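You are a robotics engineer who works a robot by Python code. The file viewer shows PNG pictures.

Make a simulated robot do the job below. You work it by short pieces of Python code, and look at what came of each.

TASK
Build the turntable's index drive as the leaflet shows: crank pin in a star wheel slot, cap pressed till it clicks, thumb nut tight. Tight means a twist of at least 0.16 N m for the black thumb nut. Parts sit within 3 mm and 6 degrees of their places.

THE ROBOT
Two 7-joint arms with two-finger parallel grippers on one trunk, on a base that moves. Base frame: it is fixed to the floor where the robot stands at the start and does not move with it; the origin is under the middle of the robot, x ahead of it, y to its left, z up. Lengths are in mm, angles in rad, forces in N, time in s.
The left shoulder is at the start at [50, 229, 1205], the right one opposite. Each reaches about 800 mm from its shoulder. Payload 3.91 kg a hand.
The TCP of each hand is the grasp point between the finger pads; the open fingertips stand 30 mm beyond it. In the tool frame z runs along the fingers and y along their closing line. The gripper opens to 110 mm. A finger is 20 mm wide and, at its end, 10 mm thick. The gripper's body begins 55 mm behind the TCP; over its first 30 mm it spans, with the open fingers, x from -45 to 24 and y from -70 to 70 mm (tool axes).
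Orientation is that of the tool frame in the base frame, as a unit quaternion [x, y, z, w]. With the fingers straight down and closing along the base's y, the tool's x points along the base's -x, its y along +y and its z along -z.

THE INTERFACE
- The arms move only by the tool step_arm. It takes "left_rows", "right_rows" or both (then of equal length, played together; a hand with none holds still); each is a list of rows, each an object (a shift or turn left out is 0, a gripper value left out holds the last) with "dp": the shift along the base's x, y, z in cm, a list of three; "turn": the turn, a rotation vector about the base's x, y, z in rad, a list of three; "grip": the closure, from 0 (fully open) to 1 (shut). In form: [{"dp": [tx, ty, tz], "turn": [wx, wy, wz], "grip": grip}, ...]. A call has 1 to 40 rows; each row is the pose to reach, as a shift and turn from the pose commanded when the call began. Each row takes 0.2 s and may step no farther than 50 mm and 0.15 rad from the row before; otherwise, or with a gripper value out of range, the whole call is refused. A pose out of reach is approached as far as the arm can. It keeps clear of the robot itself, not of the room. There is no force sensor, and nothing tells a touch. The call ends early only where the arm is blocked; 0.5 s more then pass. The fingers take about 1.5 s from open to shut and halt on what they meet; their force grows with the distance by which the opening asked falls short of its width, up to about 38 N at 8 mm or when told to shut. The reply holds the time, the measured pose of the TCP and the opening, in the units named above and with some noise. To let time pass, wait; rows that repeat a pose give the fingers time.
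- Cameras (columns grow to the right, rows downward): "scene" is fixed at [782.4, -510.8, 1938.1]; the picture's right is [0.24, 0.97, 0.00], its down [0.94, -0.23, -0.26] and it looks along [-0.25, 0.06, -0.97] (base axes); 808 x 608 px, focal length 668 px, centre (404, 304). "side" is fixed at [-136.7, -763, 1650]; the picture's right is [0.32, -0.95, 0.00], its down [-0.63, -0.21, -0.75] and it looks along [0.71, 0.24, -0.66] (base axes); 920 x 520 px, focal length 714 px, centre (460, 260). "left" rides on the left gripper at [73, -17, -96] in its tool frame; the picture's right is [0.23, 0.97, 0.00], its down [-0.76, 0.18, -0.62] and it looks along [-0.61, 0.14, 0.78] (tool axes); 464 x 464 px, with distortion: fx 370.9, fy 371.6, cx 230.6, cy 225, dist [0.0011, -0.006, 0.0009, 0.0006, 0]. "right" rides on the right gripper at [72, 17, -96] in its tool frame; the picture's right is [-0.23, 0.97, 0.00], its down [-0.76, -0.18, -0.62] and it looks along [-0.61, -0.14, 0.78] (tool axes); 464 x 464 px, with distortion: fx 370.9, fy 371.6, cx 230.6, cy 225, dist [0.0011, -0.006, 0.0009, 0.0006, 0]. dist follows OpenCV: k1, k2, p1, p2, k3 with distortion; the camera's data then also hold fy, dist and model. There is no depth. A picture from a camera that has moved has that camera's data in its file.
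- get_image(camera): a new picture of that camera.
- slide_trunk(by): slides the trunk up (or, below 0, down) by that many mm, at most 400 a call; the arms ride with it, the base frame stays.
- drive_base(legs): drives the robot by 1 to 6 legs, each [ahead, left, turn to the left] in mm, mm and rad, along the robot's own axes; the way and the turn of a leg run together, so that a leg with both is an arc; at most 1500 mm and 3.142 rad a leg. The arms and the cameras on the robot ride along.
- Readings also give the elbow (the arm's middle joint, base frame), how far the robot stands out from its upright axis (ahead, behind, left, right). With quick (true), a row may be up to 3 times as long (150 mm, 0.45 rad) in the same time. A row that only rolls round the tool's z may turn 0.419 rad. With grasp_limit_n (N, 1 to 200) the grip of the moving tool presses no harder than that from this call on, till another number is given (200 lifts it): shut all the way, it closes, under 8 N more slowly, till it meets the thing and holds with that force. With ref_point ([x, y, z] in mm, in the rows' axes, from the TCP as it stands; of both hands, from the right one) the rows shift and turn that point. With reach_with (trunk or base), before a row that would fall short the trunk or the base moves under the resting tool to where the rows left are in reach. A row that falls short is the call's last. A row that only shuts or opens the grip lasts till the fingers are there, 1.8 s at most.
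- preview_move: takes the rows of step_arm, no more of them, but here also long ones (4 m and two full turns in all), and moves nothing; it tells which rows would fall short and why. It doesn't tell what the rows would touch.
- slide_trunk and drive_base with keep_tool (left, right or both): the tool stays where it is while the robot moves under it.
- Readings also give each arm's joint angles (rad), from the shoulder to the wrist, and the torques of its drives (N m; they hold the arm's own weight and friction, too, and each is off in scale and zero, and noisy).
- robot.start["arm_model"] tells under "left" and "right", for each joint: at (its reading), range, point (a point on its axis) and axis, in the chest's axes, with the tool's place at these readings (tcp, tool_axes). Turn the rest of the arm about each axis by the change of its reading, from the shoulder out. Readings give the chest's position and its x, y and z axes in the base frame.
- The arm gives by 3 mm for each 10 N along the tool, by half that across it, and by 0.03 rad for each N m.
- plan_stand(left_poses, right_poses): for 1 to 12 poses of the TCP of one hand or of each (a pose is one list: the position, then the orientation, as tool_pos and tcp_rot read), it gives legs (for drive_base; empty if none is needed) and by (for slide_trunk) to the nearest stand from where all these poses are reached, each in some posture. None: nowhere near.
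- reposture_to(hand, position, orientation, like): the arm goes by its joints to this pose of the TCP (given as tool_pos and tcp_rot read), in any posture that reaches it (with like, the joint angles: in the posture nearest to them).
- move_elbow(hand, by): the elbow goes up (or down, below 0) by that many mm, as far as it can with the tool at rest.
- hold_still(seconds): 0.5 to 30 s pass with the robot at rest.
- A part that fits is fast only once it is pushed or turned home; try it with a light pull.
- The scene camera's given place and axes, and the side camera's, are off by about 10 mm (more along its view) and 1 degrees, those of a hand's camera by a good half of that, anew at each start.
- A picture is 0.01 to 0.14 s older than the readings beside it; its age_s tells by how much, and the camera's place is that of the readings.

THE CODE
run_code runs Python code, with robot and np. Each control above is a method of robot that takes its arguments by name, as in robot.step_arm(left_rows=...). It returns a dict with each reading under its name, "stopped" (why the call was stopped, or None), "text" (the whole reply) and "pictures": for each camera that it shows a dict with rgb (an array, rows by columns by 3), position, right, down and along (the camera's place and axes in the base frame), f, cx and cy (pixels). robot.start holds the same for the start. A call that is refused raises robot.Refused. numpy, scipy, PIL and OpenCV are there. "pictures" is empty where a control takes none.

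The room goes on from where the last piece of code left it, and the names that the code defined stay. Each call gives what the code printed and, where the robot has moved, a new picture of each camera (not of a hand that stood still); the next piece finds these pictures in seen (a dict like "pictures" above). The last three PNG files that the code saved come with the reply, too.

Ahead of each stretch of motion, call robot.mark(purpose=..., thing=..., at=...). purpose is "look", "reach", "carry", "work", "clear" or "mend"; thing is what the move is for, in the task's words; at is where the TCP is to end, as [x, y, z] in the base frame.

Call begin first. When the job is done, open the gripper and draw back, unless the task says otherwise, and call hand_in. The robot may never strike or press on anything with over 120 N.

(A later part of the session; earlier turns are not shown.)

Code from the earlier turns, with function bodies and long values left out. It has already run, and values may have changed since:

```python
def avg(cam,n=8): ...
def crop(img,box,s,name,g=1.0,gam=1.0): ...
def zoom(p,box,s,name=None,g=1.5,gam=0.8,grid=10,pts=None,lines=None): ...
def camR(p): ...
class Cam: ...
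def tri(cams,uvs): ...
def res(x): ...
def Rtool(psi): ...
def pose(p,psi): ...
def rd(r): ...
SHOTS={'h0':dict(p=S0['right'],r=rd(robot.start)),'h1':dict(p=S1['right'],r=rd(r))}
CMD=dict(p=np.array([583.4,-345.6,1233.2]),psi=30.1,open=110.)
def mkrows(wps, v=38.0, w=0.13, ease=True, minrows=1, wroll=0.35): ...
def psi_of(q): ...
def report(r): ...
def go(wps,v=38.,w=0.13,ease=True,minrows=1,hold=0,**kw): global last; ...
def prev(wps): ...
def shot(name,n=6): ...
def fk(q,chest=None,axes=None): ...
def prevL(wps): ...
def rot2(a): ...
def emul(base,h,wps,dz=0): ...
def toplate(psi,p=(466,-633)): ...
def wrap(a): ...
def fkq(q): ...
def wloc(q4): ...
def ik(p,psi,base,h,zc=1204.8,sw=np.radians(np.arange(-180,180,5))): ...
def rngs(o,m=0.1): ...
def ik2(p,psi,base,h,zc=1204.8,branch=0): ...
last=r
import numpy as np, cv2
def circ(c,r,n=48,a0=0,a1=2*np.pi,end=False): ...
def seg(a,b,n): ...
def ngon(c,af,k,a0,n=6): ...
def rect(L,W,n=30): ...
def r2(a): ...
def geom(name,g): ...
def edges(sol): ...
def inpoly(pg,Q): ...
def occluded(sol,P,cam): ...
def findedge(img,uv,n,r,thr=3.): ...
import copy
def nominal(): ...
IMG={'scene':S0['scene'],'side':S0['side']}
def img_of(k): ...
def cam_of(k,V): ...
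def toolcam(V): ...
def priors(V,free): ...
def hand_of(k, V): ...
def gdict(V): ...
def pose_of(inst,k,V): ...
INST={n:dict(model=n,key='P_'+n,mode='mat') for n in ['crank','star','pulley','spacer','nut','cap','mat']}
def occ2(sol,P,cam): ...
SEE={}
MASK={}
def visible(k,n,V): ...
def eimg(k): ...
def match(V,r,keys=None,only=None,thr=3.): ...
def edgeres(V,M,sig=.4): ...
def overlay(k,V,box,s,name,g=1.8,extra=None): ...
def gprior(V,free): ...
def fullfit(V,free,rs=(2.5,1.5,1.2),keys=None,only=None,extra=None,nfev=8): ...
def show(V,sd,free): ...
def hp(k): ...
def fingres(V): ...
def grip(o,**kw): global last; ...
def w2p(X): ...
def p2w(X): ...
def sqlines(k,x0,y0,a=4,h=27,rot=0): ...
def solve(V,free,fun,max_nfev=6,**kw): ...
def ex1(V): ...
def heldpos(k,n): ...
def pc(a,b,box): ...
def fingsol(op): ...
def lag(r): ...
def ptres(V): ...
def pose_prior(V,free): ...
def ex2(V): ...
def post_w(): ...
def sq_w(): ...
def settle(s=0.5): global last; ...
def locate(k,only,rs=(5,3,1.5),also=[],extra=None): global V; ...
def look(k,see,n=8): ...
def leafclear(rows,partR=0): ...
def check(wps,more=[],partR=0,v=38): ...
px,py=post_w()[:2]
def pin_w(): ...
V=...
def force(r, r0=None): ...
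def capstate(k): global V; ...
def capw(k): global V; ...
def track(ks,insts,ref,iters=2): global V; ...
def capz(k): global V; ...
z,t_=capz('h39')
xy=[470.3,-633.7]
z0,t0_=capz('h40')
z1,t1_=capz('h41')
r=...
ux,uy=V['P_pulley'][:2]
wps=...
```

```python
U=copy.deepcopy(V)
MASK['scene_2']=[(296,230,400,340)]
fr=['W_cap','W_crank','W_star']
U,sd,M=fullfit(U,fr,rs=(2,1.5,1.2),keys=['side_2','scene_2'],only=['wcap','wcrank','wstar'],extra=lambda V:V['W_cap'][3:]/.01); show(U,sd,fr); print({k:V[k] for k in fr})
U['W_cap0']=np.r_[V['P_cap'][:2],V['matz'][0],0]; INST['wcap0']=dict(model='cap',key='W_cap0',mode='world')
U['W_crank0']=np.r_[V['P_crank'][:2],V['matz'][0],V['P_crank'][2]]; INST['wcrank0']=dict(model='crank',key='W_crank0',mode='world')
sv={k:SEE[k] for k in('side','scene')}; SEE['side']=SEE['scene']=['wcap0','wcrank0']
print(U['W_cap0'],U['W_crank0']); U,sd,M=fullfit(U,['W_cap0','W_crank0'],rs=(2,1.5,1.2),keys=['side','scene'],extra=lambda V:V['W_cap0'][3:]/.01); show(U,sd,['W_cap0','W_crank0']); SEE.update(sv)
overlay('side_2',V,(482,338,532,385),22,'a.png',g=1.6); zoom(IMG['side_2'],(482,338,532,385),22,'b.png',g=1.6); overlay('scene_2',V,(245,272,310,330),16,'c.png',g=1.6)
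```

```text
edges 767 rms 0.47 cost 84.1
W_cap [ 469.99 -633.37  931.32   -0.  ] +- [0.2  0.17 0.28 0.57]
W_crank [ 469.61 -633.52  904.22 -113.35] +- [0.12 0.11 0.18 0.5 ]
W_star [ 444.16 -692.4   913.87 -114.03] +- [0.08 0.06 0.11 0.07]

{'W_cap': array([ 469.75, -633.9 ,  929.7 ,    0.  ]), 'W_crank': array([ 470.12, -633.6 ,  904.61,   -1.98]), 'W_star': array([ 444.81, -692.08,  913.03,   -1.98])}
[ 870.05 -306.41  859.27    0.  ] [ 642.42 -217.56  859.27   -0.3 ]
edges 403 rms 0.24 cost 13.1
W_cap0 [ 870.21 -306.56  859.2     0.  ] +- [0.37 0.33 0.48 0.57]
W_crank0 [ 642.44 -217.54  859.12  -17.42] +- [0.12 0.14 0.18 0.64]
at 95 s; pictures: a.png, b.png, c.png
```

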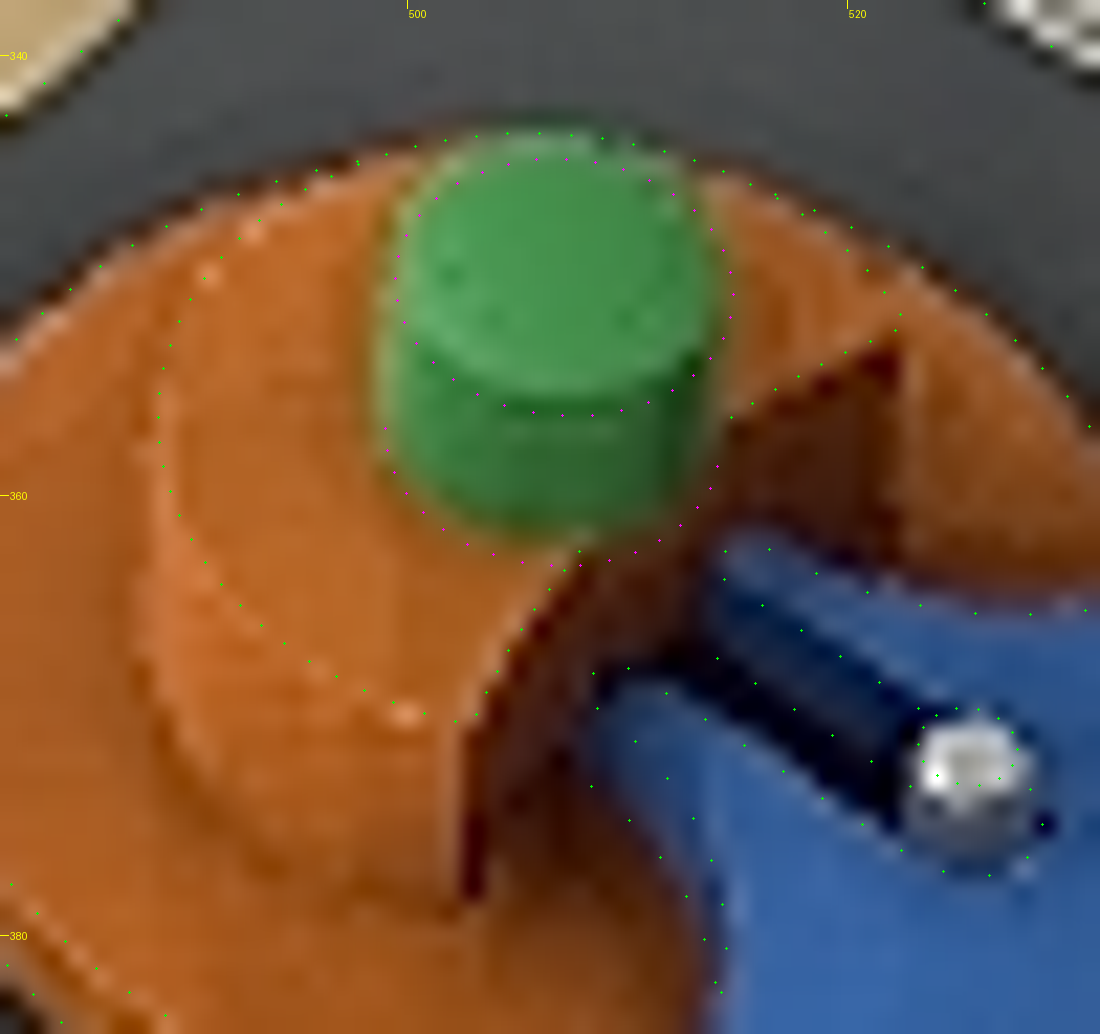

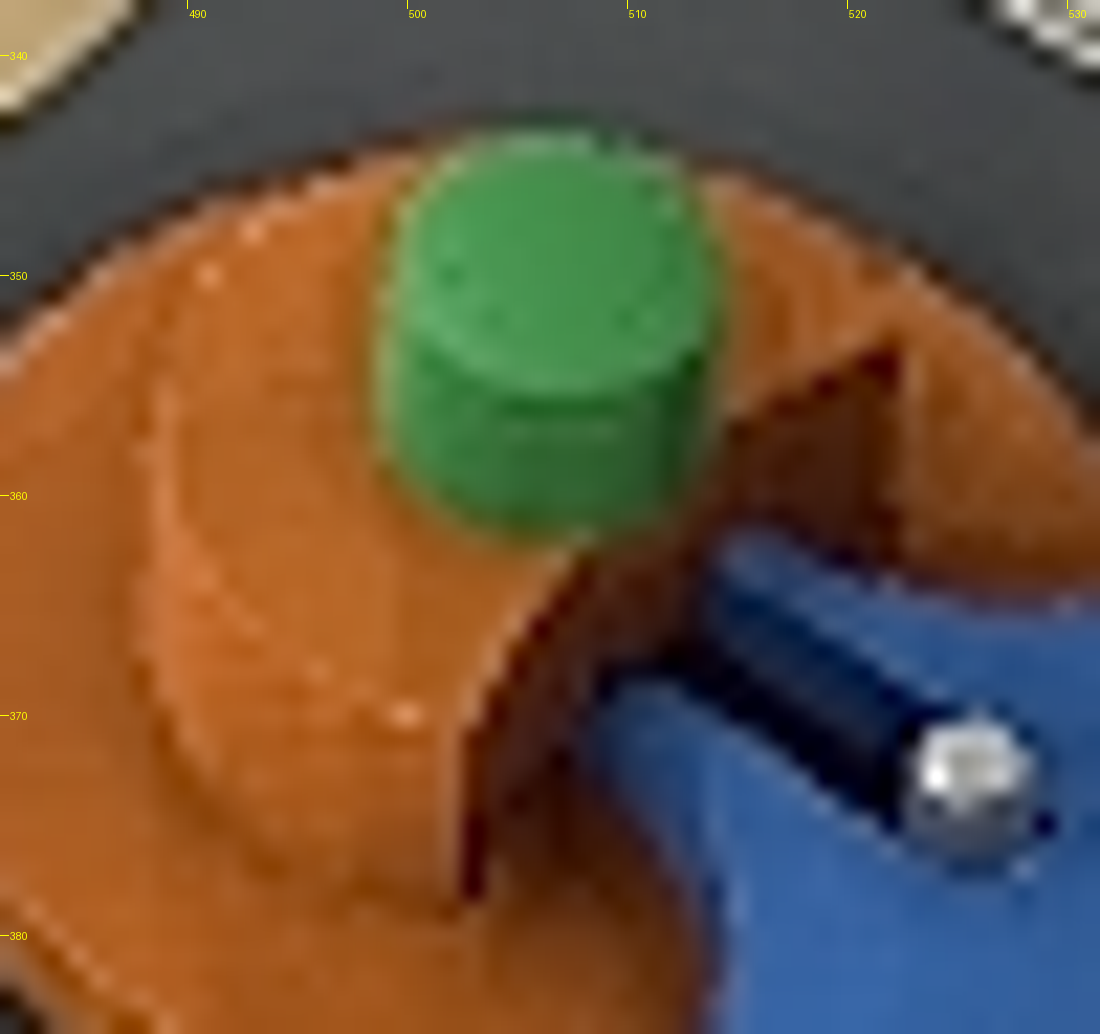

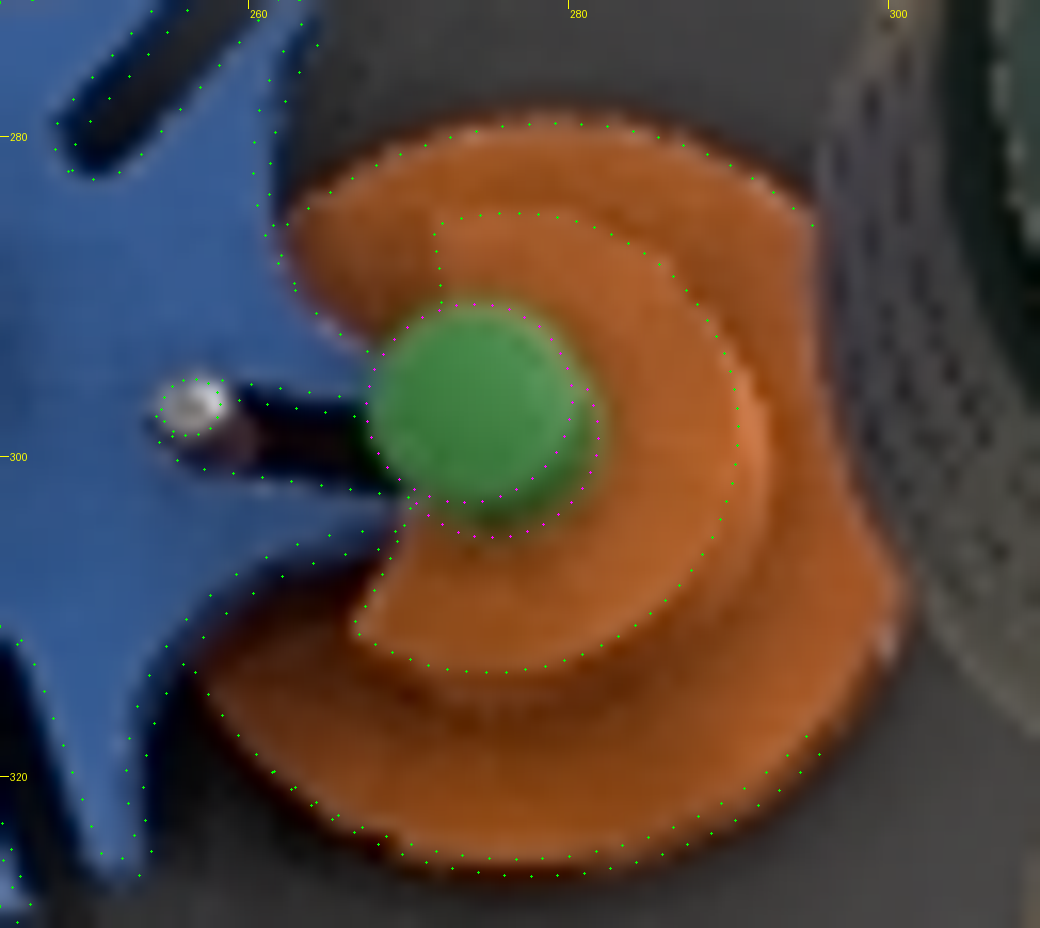

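```python
V['W_cap']=np.r_[469.9,-633.6,930.7,0]; V['W_star']=np.r_[444.5,-692.3,913.4,np.radians(-113.9)]
h=locate('h43',['pulley'],rs=(2.5,1.5))
dev=(h[:3]-CMD['p'])*.4
tgt=np.r_[V['P_pulley'][:2],891.0]-dev*[1,1,0]
r=go([(tgt,-56.6,56)],v=14)
if lag(r)<3: grip(0)
look('h44',['pulley']); overlay('h44',V,(120,110,320,290),7,'a.png'); print(hp('h44'))
```

```text
edges 126 rms 0.55 cost 20.2
h43 hand [ 712.65 -282.64  933.87  -56.44    0.19   -0.1 ] minus cmd [ 0.47  1.49 -1.13] 0.16
t 96.1 stop None tcp [711.8, -285.0, 891.3] psi -56.46 tilt [-0.0053, 0.0028] open 55.7 | cmd [ 711.99 -284.73  891.  ] -56.6
   q [1.546, 0.562, -1.934, 1.635, -1.614, 1.197, -1.079] tau [18.84, -0.52, 6.95, 0.41, 0.06, -0.03, 0.01] chest [244.2, -140.8, 1204.2]
t 97.1 stop None tcp [711.8, -285.0, 891.3] psi -56.46 tilt [-0.0053, 0.0028] open 42.8 | cmd [ 711.99 -284.73  891.  ] -56.6
   q [1.545, 0.562, -1.932, 1.635, -1.614, 1.197, -1.08] tau [19.24, -0.58, 6.68, 0.39, 0.06, -0.01, 0.04] chest [244.2, -140.8, 1204.2]
[ 712.24 -283.61  891.6   -56.56    0.22   -0.09]
at 97 s; pictures: scene, right, side, a.png
```

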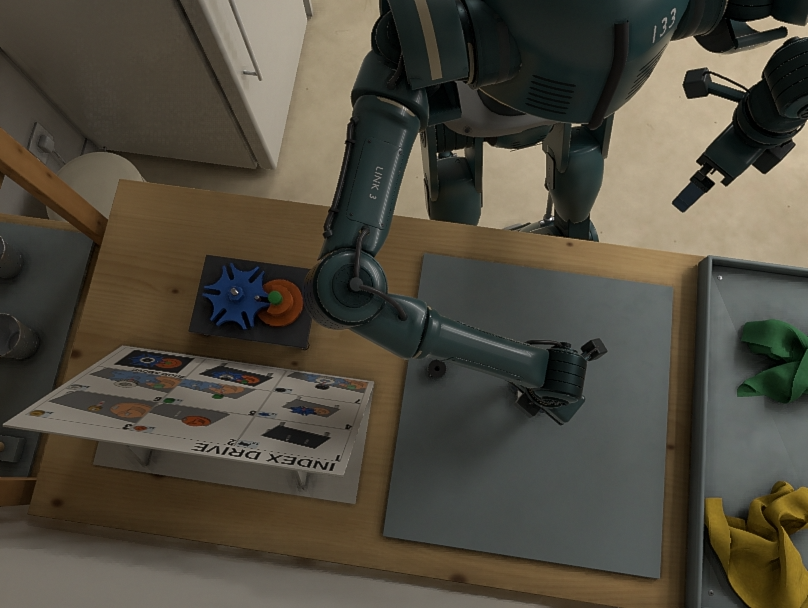

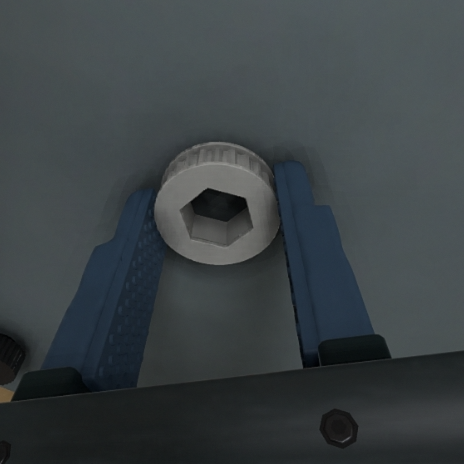

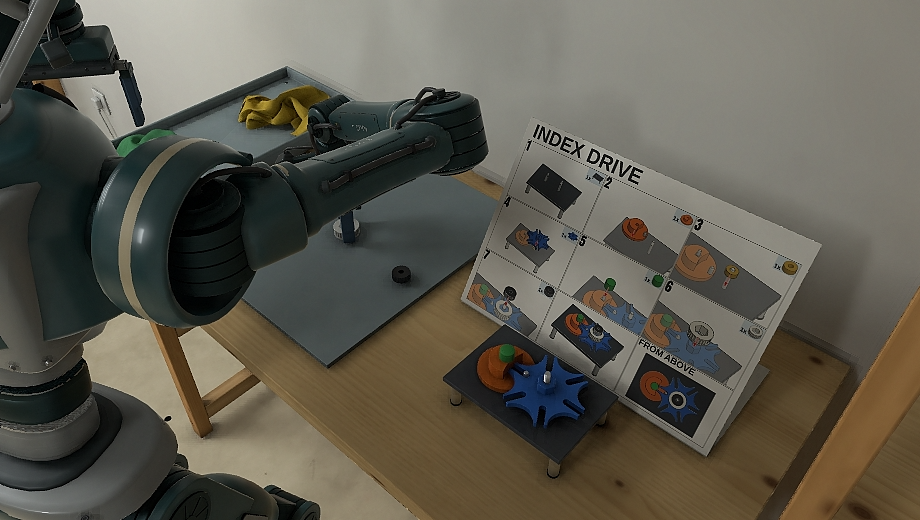

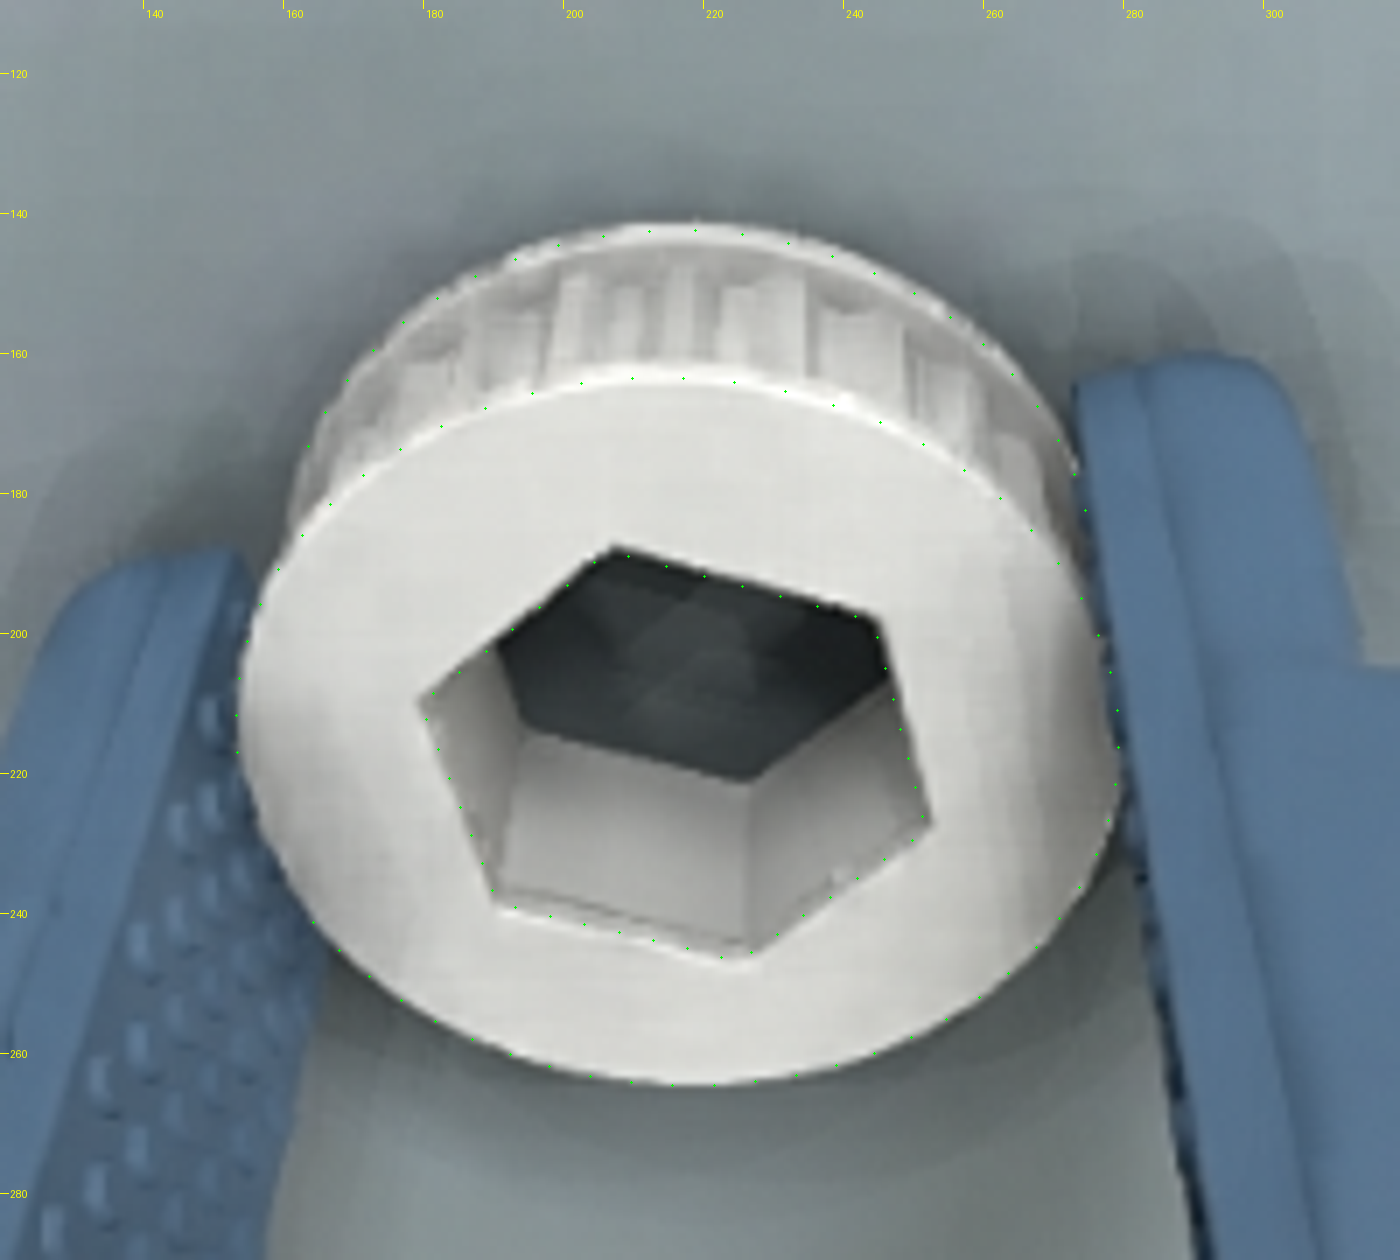

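```python
wps=[([ux-4,uy-3,925],-58,0),([660,-330,968],-68,0),([590,-425,992],-85,0),([520,-545,1000],-103,0),([470,-635,998],-112,0),([px+2,py+4,993],-113.8,0),([px,py,982],-113.8,0),([px,py,971],-113.8,0)]
if check(wps,[([px,py,952],-113.8,0)],partR=22):
    robot.mark(purpose='carry',thing='pulley',at=[px,py,952])
    go(wps[:-1]); go(wps[-1:],v=5,ease=False)
    V['H_pulley']=np.array([0.2,0,-32.,np.radians(30),0,0]); INST['hpulley']=dict(model='pulley',key='H_pulley',mode='tool'); SEE['h44']=['hpulley']
    look('h45',['hpulley','plate','wcrank','wstar','posts','wcap'],10); overlay('h45',V,(0,0,464,400),3,'a.png')
```

```text
17 every row is in reach leaflet (69, 'fing', 16)
t 100.7 stop None tcp [444.6, -693.7, 982.4] psi -113.99 tilt [0.0005, -0.0044] open 42.8 | cmd [ 444.56 -692.27  982.  ] -113.8
   q [1.894, 2.142, -1.85, 2.019, -1.731, 1.641, -1.265] tau [-0.74, -3.99, 6.76, 1.48, -0.01, -0.14, -0.03] chest [243.4, -140.2, 1208.3]
t 101.5 stop None tcp [444.7, -693.1, 969.7] psi -113.99 tilt [0.0005, -0.0044] open 42.8 | cmd [ 444.56 -692.27  971.  ] -113.8
   q [1.883, 2.138, -1.885, 2.014, -1.745, 1.599, -1.262] tau [-0.54, -3.76, 6.87, 1.48, -0.02, -0.12, -0.01] chest [243.3, -140.2, 1208.3]
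at 102 s; pictures: scene, right, side, a.png
```

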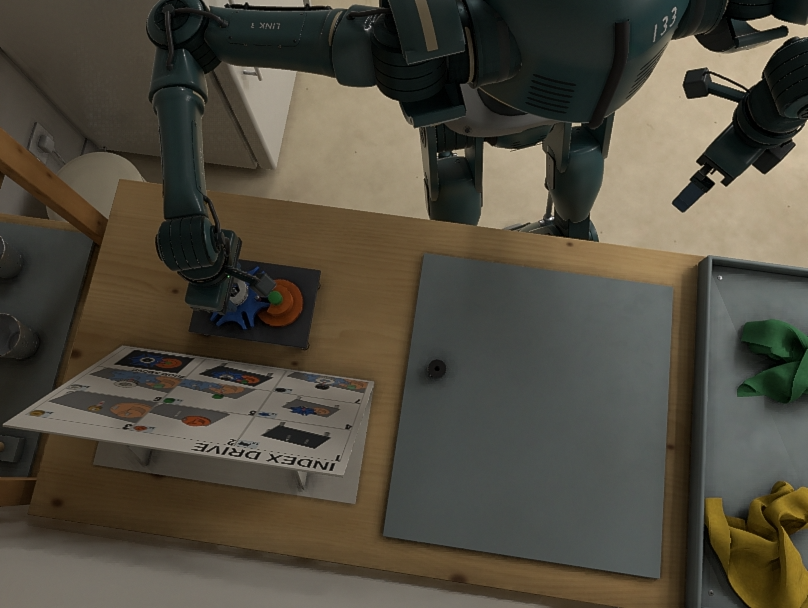

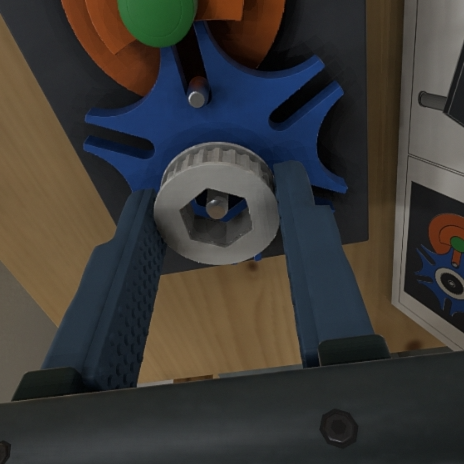

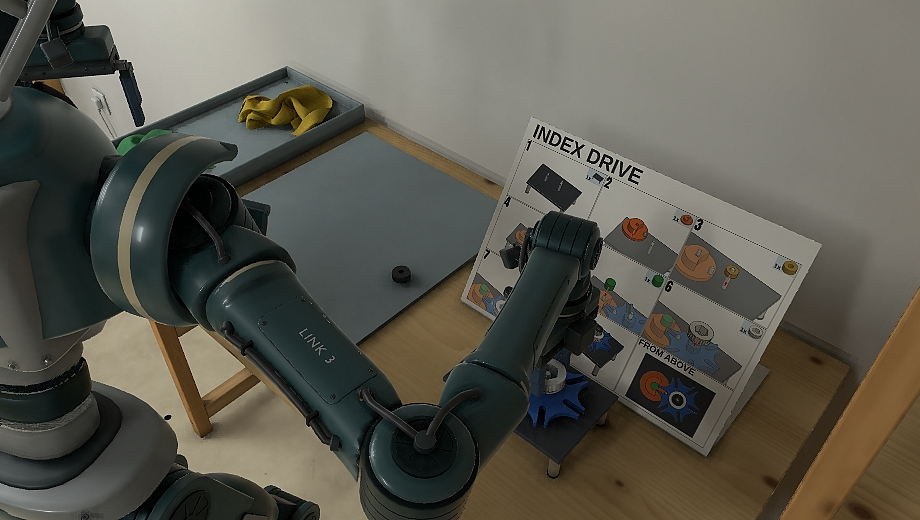

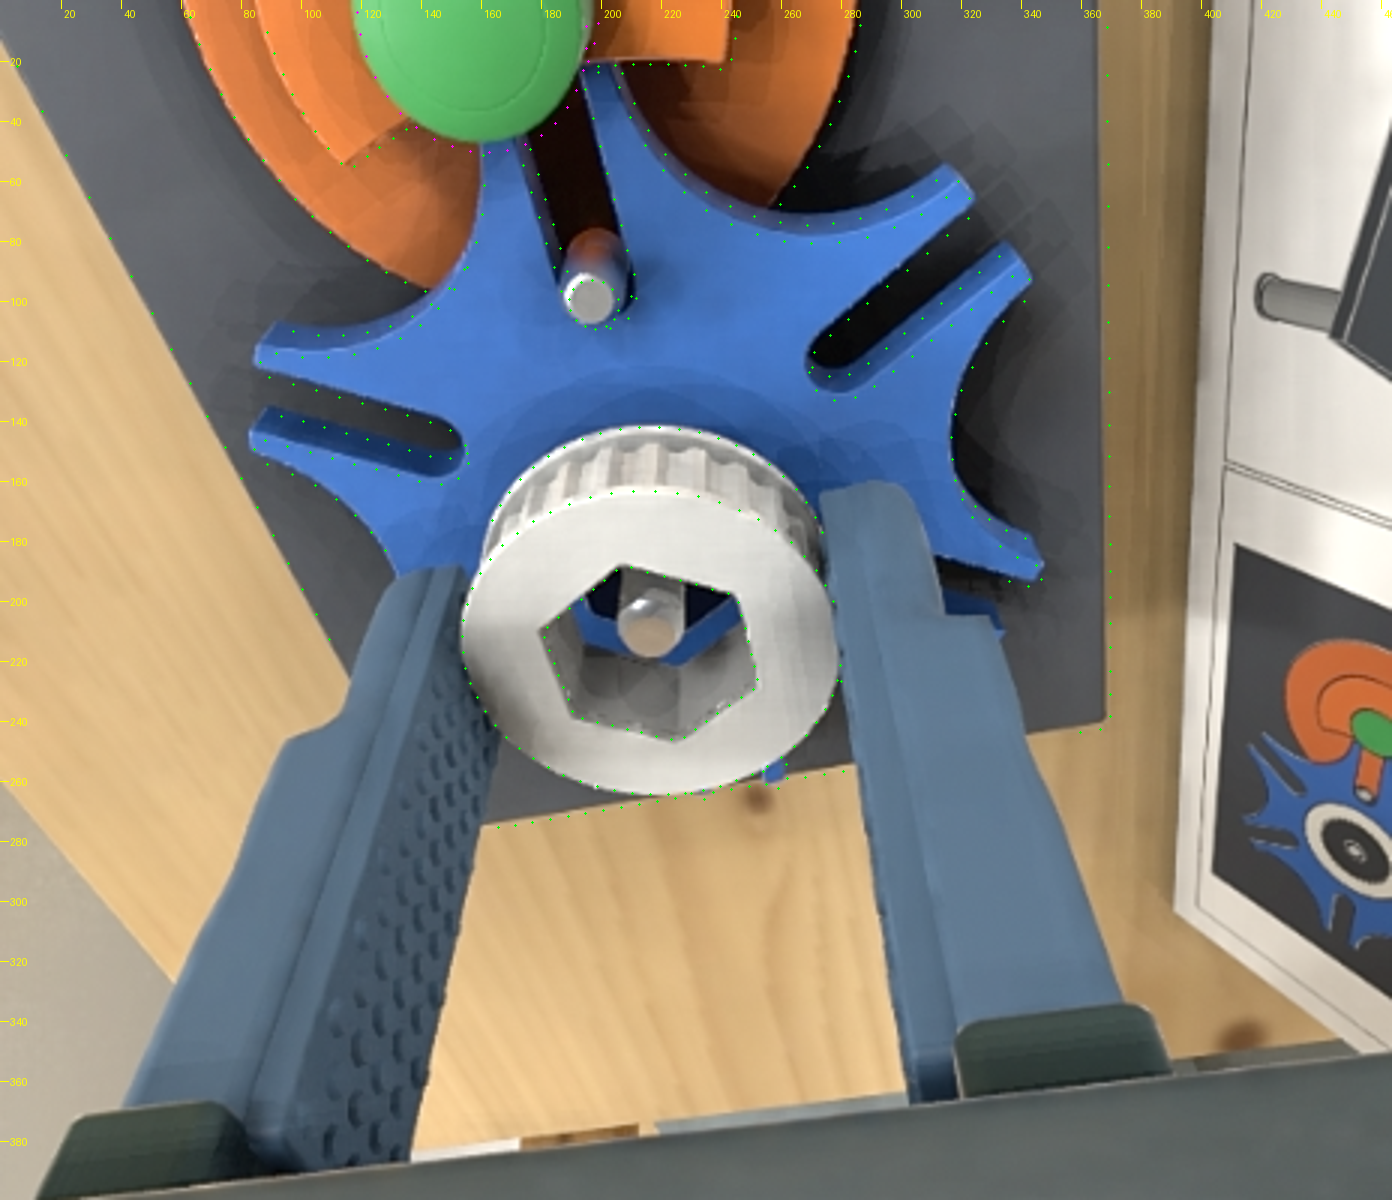

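```python
fr=['H_pulley','n_h43','n_h44','P_pulley','pu_R','pu_h','pu_af']
V,sd,M=fullfit(V,fr,rs=(2.5,1.5),keys=['h1','h3','h4','h43','h44','h45','scene','side'],only=['hpulley','pulley'],extra=lambda V:np.r_[pose_prior(V,fr),V['H_pulley'][4:]/.005,(pose_of(INST['hpulley'],'h44',V)[1][2]-V['matz'][0])/.2]); show(V,sd,fr)
SEE['h45']=['hpulley','plate','wcrank','wstar','wcap']
h=locate('h45',['plate','wcrank'],rs=(5,3,1.5))
V['W_star']=np.r_[V['W_star'][:4],0,0]
V,sd,M=fullfit(V,['W_star'],rs=(4,2,1.2),keys=['h45','h36','h33'],only=['wstar']); show(V,sd,['W_star'])
t_,e_=heldpos('h45','hpulley'); ts,es=heldpos('h45','wstar'); Rs_,_=pose_of(INST['wstar'],None,V); hub=ts+Rs_@[0,0,V['st_H'][0]]
print('off',t_-hub,'angle',(e_[0]-es[0]-30+30)%60-30,e_,es); overlay('h45',V,(70,0,370,300),4.5,'a.png')
```

```text
edges 948 rms 0.78 cost 196.0
H_pulley [ -0.26   0.11 -31.51  30.1    0.45  -0.26] +- [0.09 0.04 0.13 0.28 0.12 0.11]
n_h43 [-0.22  0.27  0.02  0.1  -0.07 -0.03] +- [0.25 0.25 0.21 0.08 0.09 0.09]
n_h44 [-0.43  0.04  0.96  0.03 -0.01 -0.05] +- [0.59 0.51 0.43 0.09 0.09 0.09]
P_pulley [ 712.13 -284.1    93.56] +- [0.05 0.04 0.37]
pu_R=21.96 pu_h=14.93 pu_af=22.95 
edges 120 rms 0.87 cost 35.8
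h45 hand [ 444.29 -692.88  970.2  -113.87   -0.24    0.2 ] minus cmd [-0.27 -0.61 -0.8 ] -0.07
edges 472 rms 0.95 cost 166.5
W_star [ 445.04 -691.98  913.48 -113.93    0.09   -0.09] +- [0.03 0.03 0.05 0.03 0.07 0.05]

off [-0.46 -0.84  4.31] angle 0.14688415175542957 [-83.77  -0.76   0.31] [-113.92    0.12    0.04]
at 102 s; pictures: a.png
```

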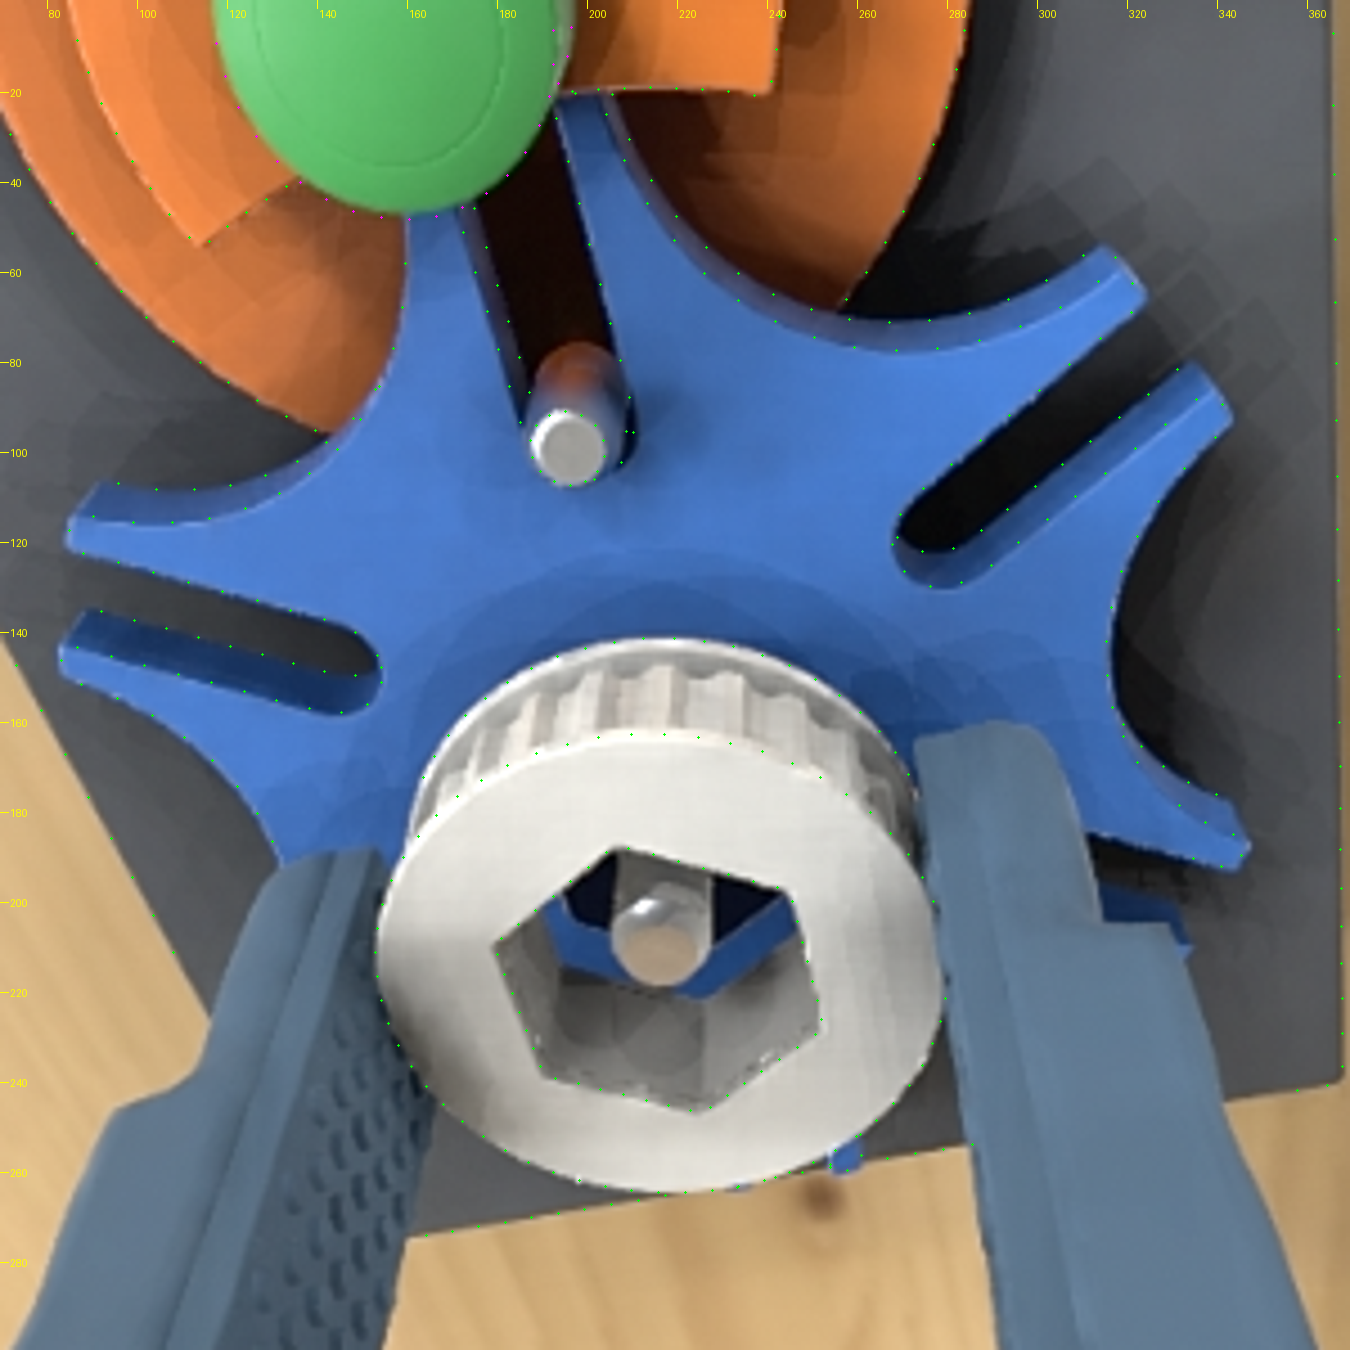

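```python
xy=[444.9,-691.65]
r=go([([*xy,968.5],-113.85,0),([*xy,961],-113.85,0)],v=3.5,ease=False)
if lag(r)<2.2: r=go([([*xy,949.5],-113.85,0)],v=5,ease=False)
print('lag',lag(r))
look('h46',['hpulley','plate','wcrank','wstar','wcap']); h=locate('h46',['plate','wcrank','wstar'])
print(heldpos('h46','hpulley'),V['W_star'][2]+V['st_h'][0]); overlay('h46',V,(70,0,370,300),4.5,'a.png')
```

```text
t 102.5 stop None tcp [445.3, -691.7, 960.1] psi -113.99 tilt [0.0005, -0.0044] open 42.8 | cmd [ 444.9  -691.65  961.  ] -113.85
   q [1.876, 2.138, -1.913, 2.012, -1.756, 1.566, -1.258] tau [-0.61, -3.95, 6.78, 1.41, 0.03, -0.12, -0.04] chest [243.3, -140.2, 1208.3]
t 103.4 stop None tcp [444.9, -691.5, 953.4] psi -113.99 tilt [0.0005, -0.0044] open 42.8 | cmd [ 444.9  -691.65  949.5 ] -113.85
   q [1.873, 2.136, -1.927, 2.009, -1.761, 1.548, -1.26] tau [-2.09, -4.23, 4.34, 1.27, 0.2, -0.31, 0.06] chest [244.1, -139.6, 1204.1]
lag 3.8999999999999773
edges 316 rms 1.44 cost 209.5
h46 hand [ 444.21 -692.34  952.79 -113.84   -0.05    0.08] minus cmd [-0.69 -0.69  3.29] 0.01
(array([ 444.44, -692.19,  921.27]), array([-83.74,  -0.54,   0.3 ])) 920.7350056477967
at 103 s; pictures: scene, right, side, a.png
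```

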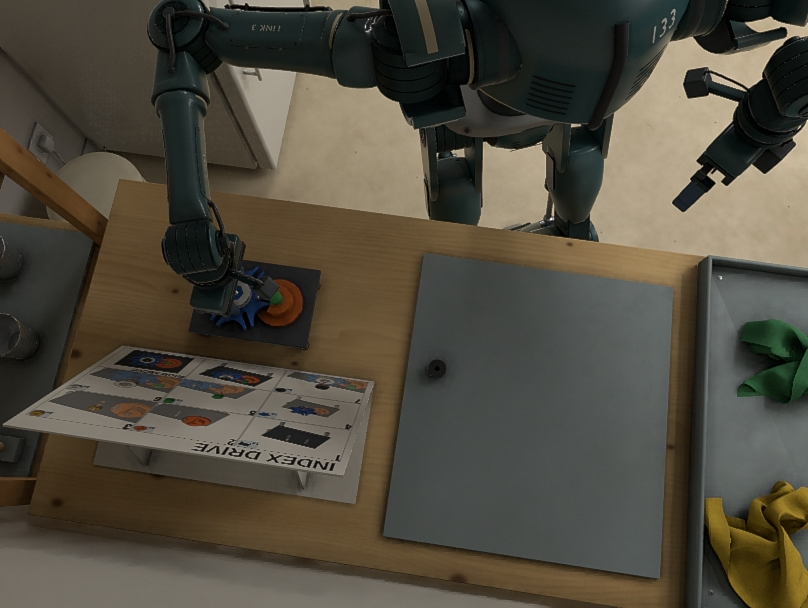

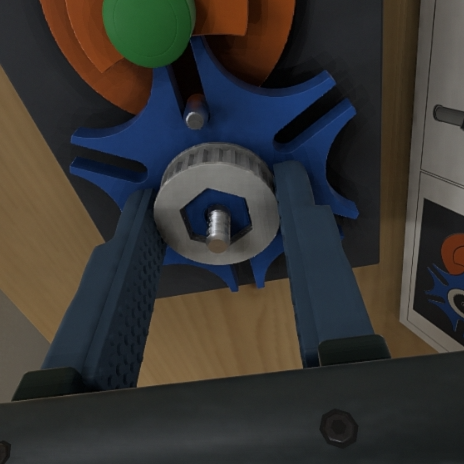

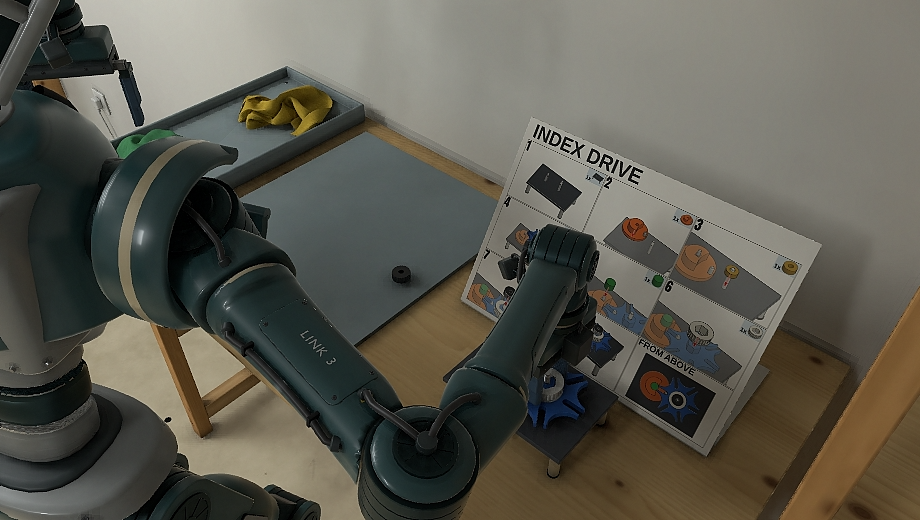

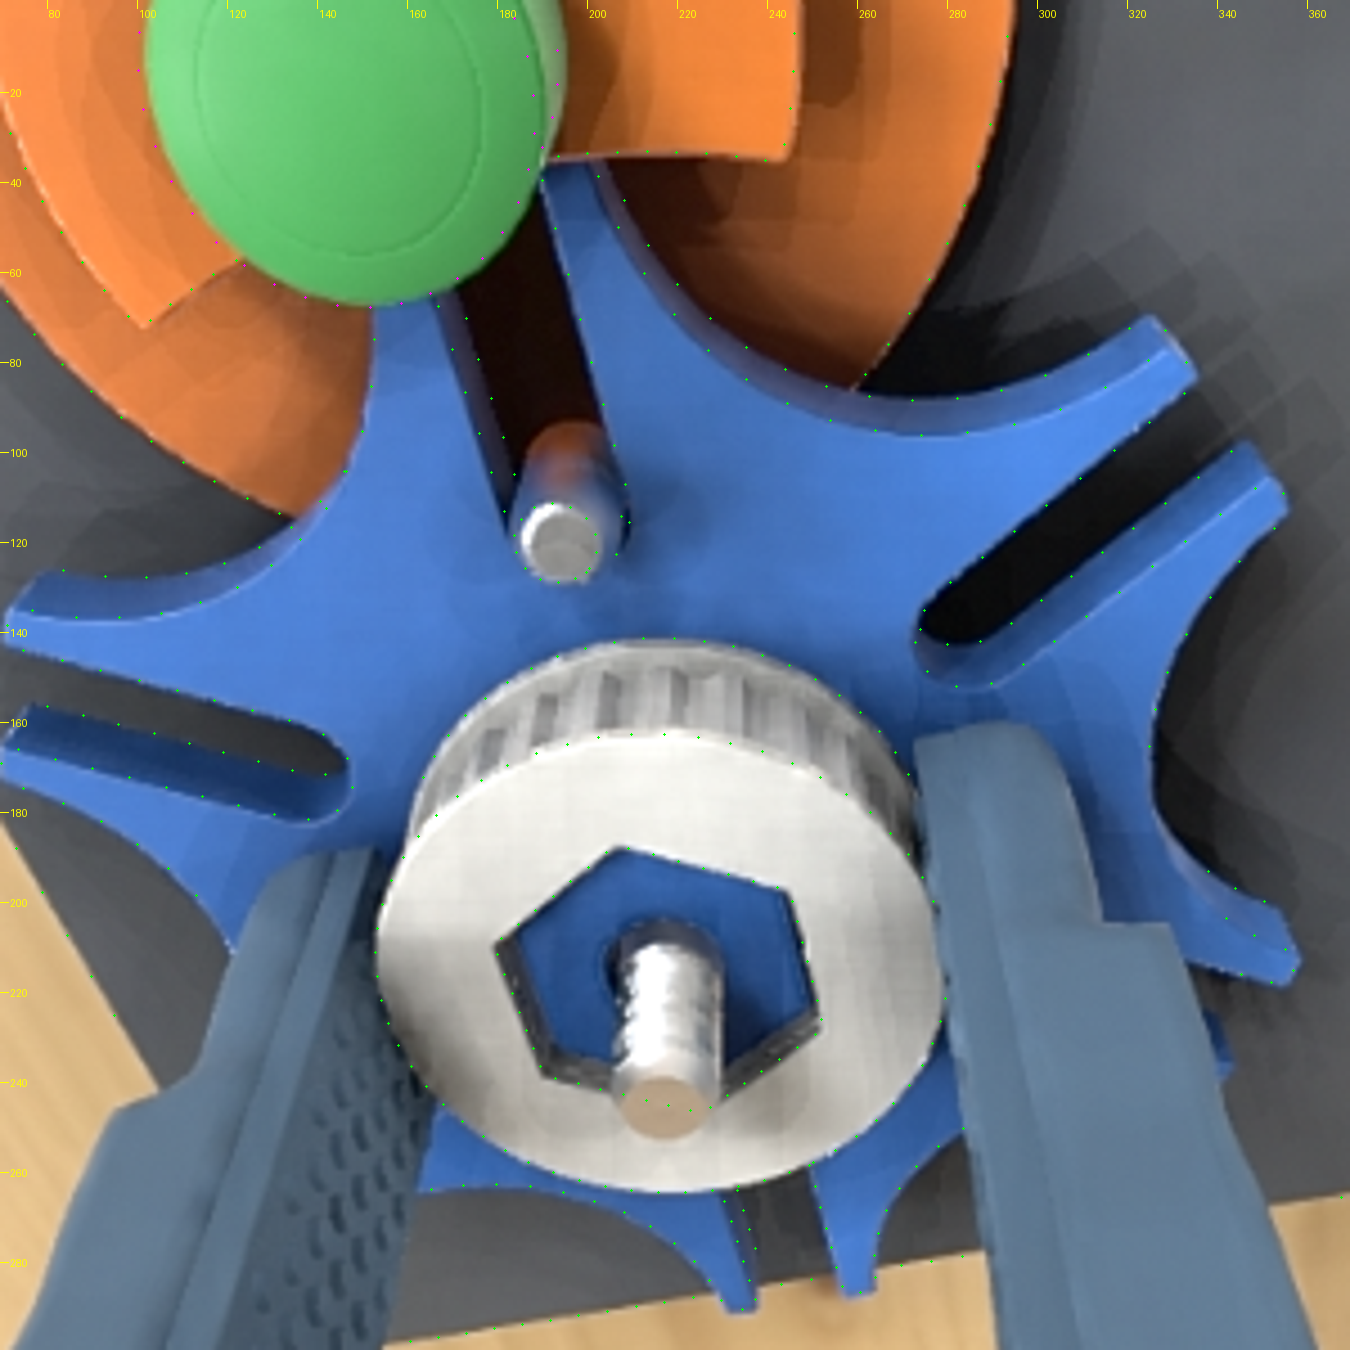

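```python
V['W_pulley']=np.r_[444.6,-692.1,920.9,np.radians(-83.8)]; INST['wpulley']=dict(model='pulley',key='W_pulley',mode='world')
robot.mark(purpose='clear',thing='pulley',at=[470.3,-633.8,986])
go([([*xy,953],-113.85,56)],minrows=2,hold=1)
assert last['right_opening']>52
go([([*xy,984],-113.85,56),([455,-668,988],-113.6,54),([470.3,-633.8,986],-113.4,50)],v=25)
look('h47',['wcap','plate','wcrank','wstar','wpulley','posts'],10); locate('h47',['plate','wcrank'],rs=(3,1.5))
track(['h47','h33','h36','h30','h24'],['plate','wcrank'],None,2)
for k in ['h33','h36','h47']: capw(k)
overlay('h47',V,(120,90,330,340),5.5,'a.png')
```

```text
t 104.1 stop None tcp [444.4, -691.6, 952.1] psi -113.99 tilt [0.0005, -0.0044] open 55.7 | cmd [ 444.9  -691.65  953.  ] -113.85
   q [1.871, 2.135, -1.925, 2.009, -1.761, 1.55, -1.257] tau [-0.12, -4.22, 6.99, 1.62, 0.07, -0.03, 0.03] chest [244.5, -140.1, 1203.9]
t 105.6 stop None tcp [469.8, -633.9, 986.3] psi -113.41 tilt [-0.0022, 0.0033] open 50.4 | cmd [ 470.3 -633.8  986. ] -113.4
   q [1.894, 2.056, -1.878, 2.169, -1.7, 1.641, -1.04] tau [0.77, -3.74, 6.94, 1.82, 0.16, 0.12, -0.04] chest [243.6, -140.5, 1205.0]
edges 254 rms 1.05 cost 93.7
h47 hand [ 469.47 -634.46  986.24 -113.43    0.26   -0.13] minus cmd [-0.83 -0.66  0.24] -0.03
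edges 52 rms 0.87 cost 19.4
h33 cap [ 470.2  -633.6   931.34] gap 1.45
edges 52 rms 0.73 cost 15.5
h36 cap [ 470.16 -633.65  930.44] gap 0.55
edges 50 rms 0.73 cost 14.1
h47 cap [ 470.14 -633.73  930.37] gap 0.48
at 106 s; pictures: scene, right, side, a.png
```

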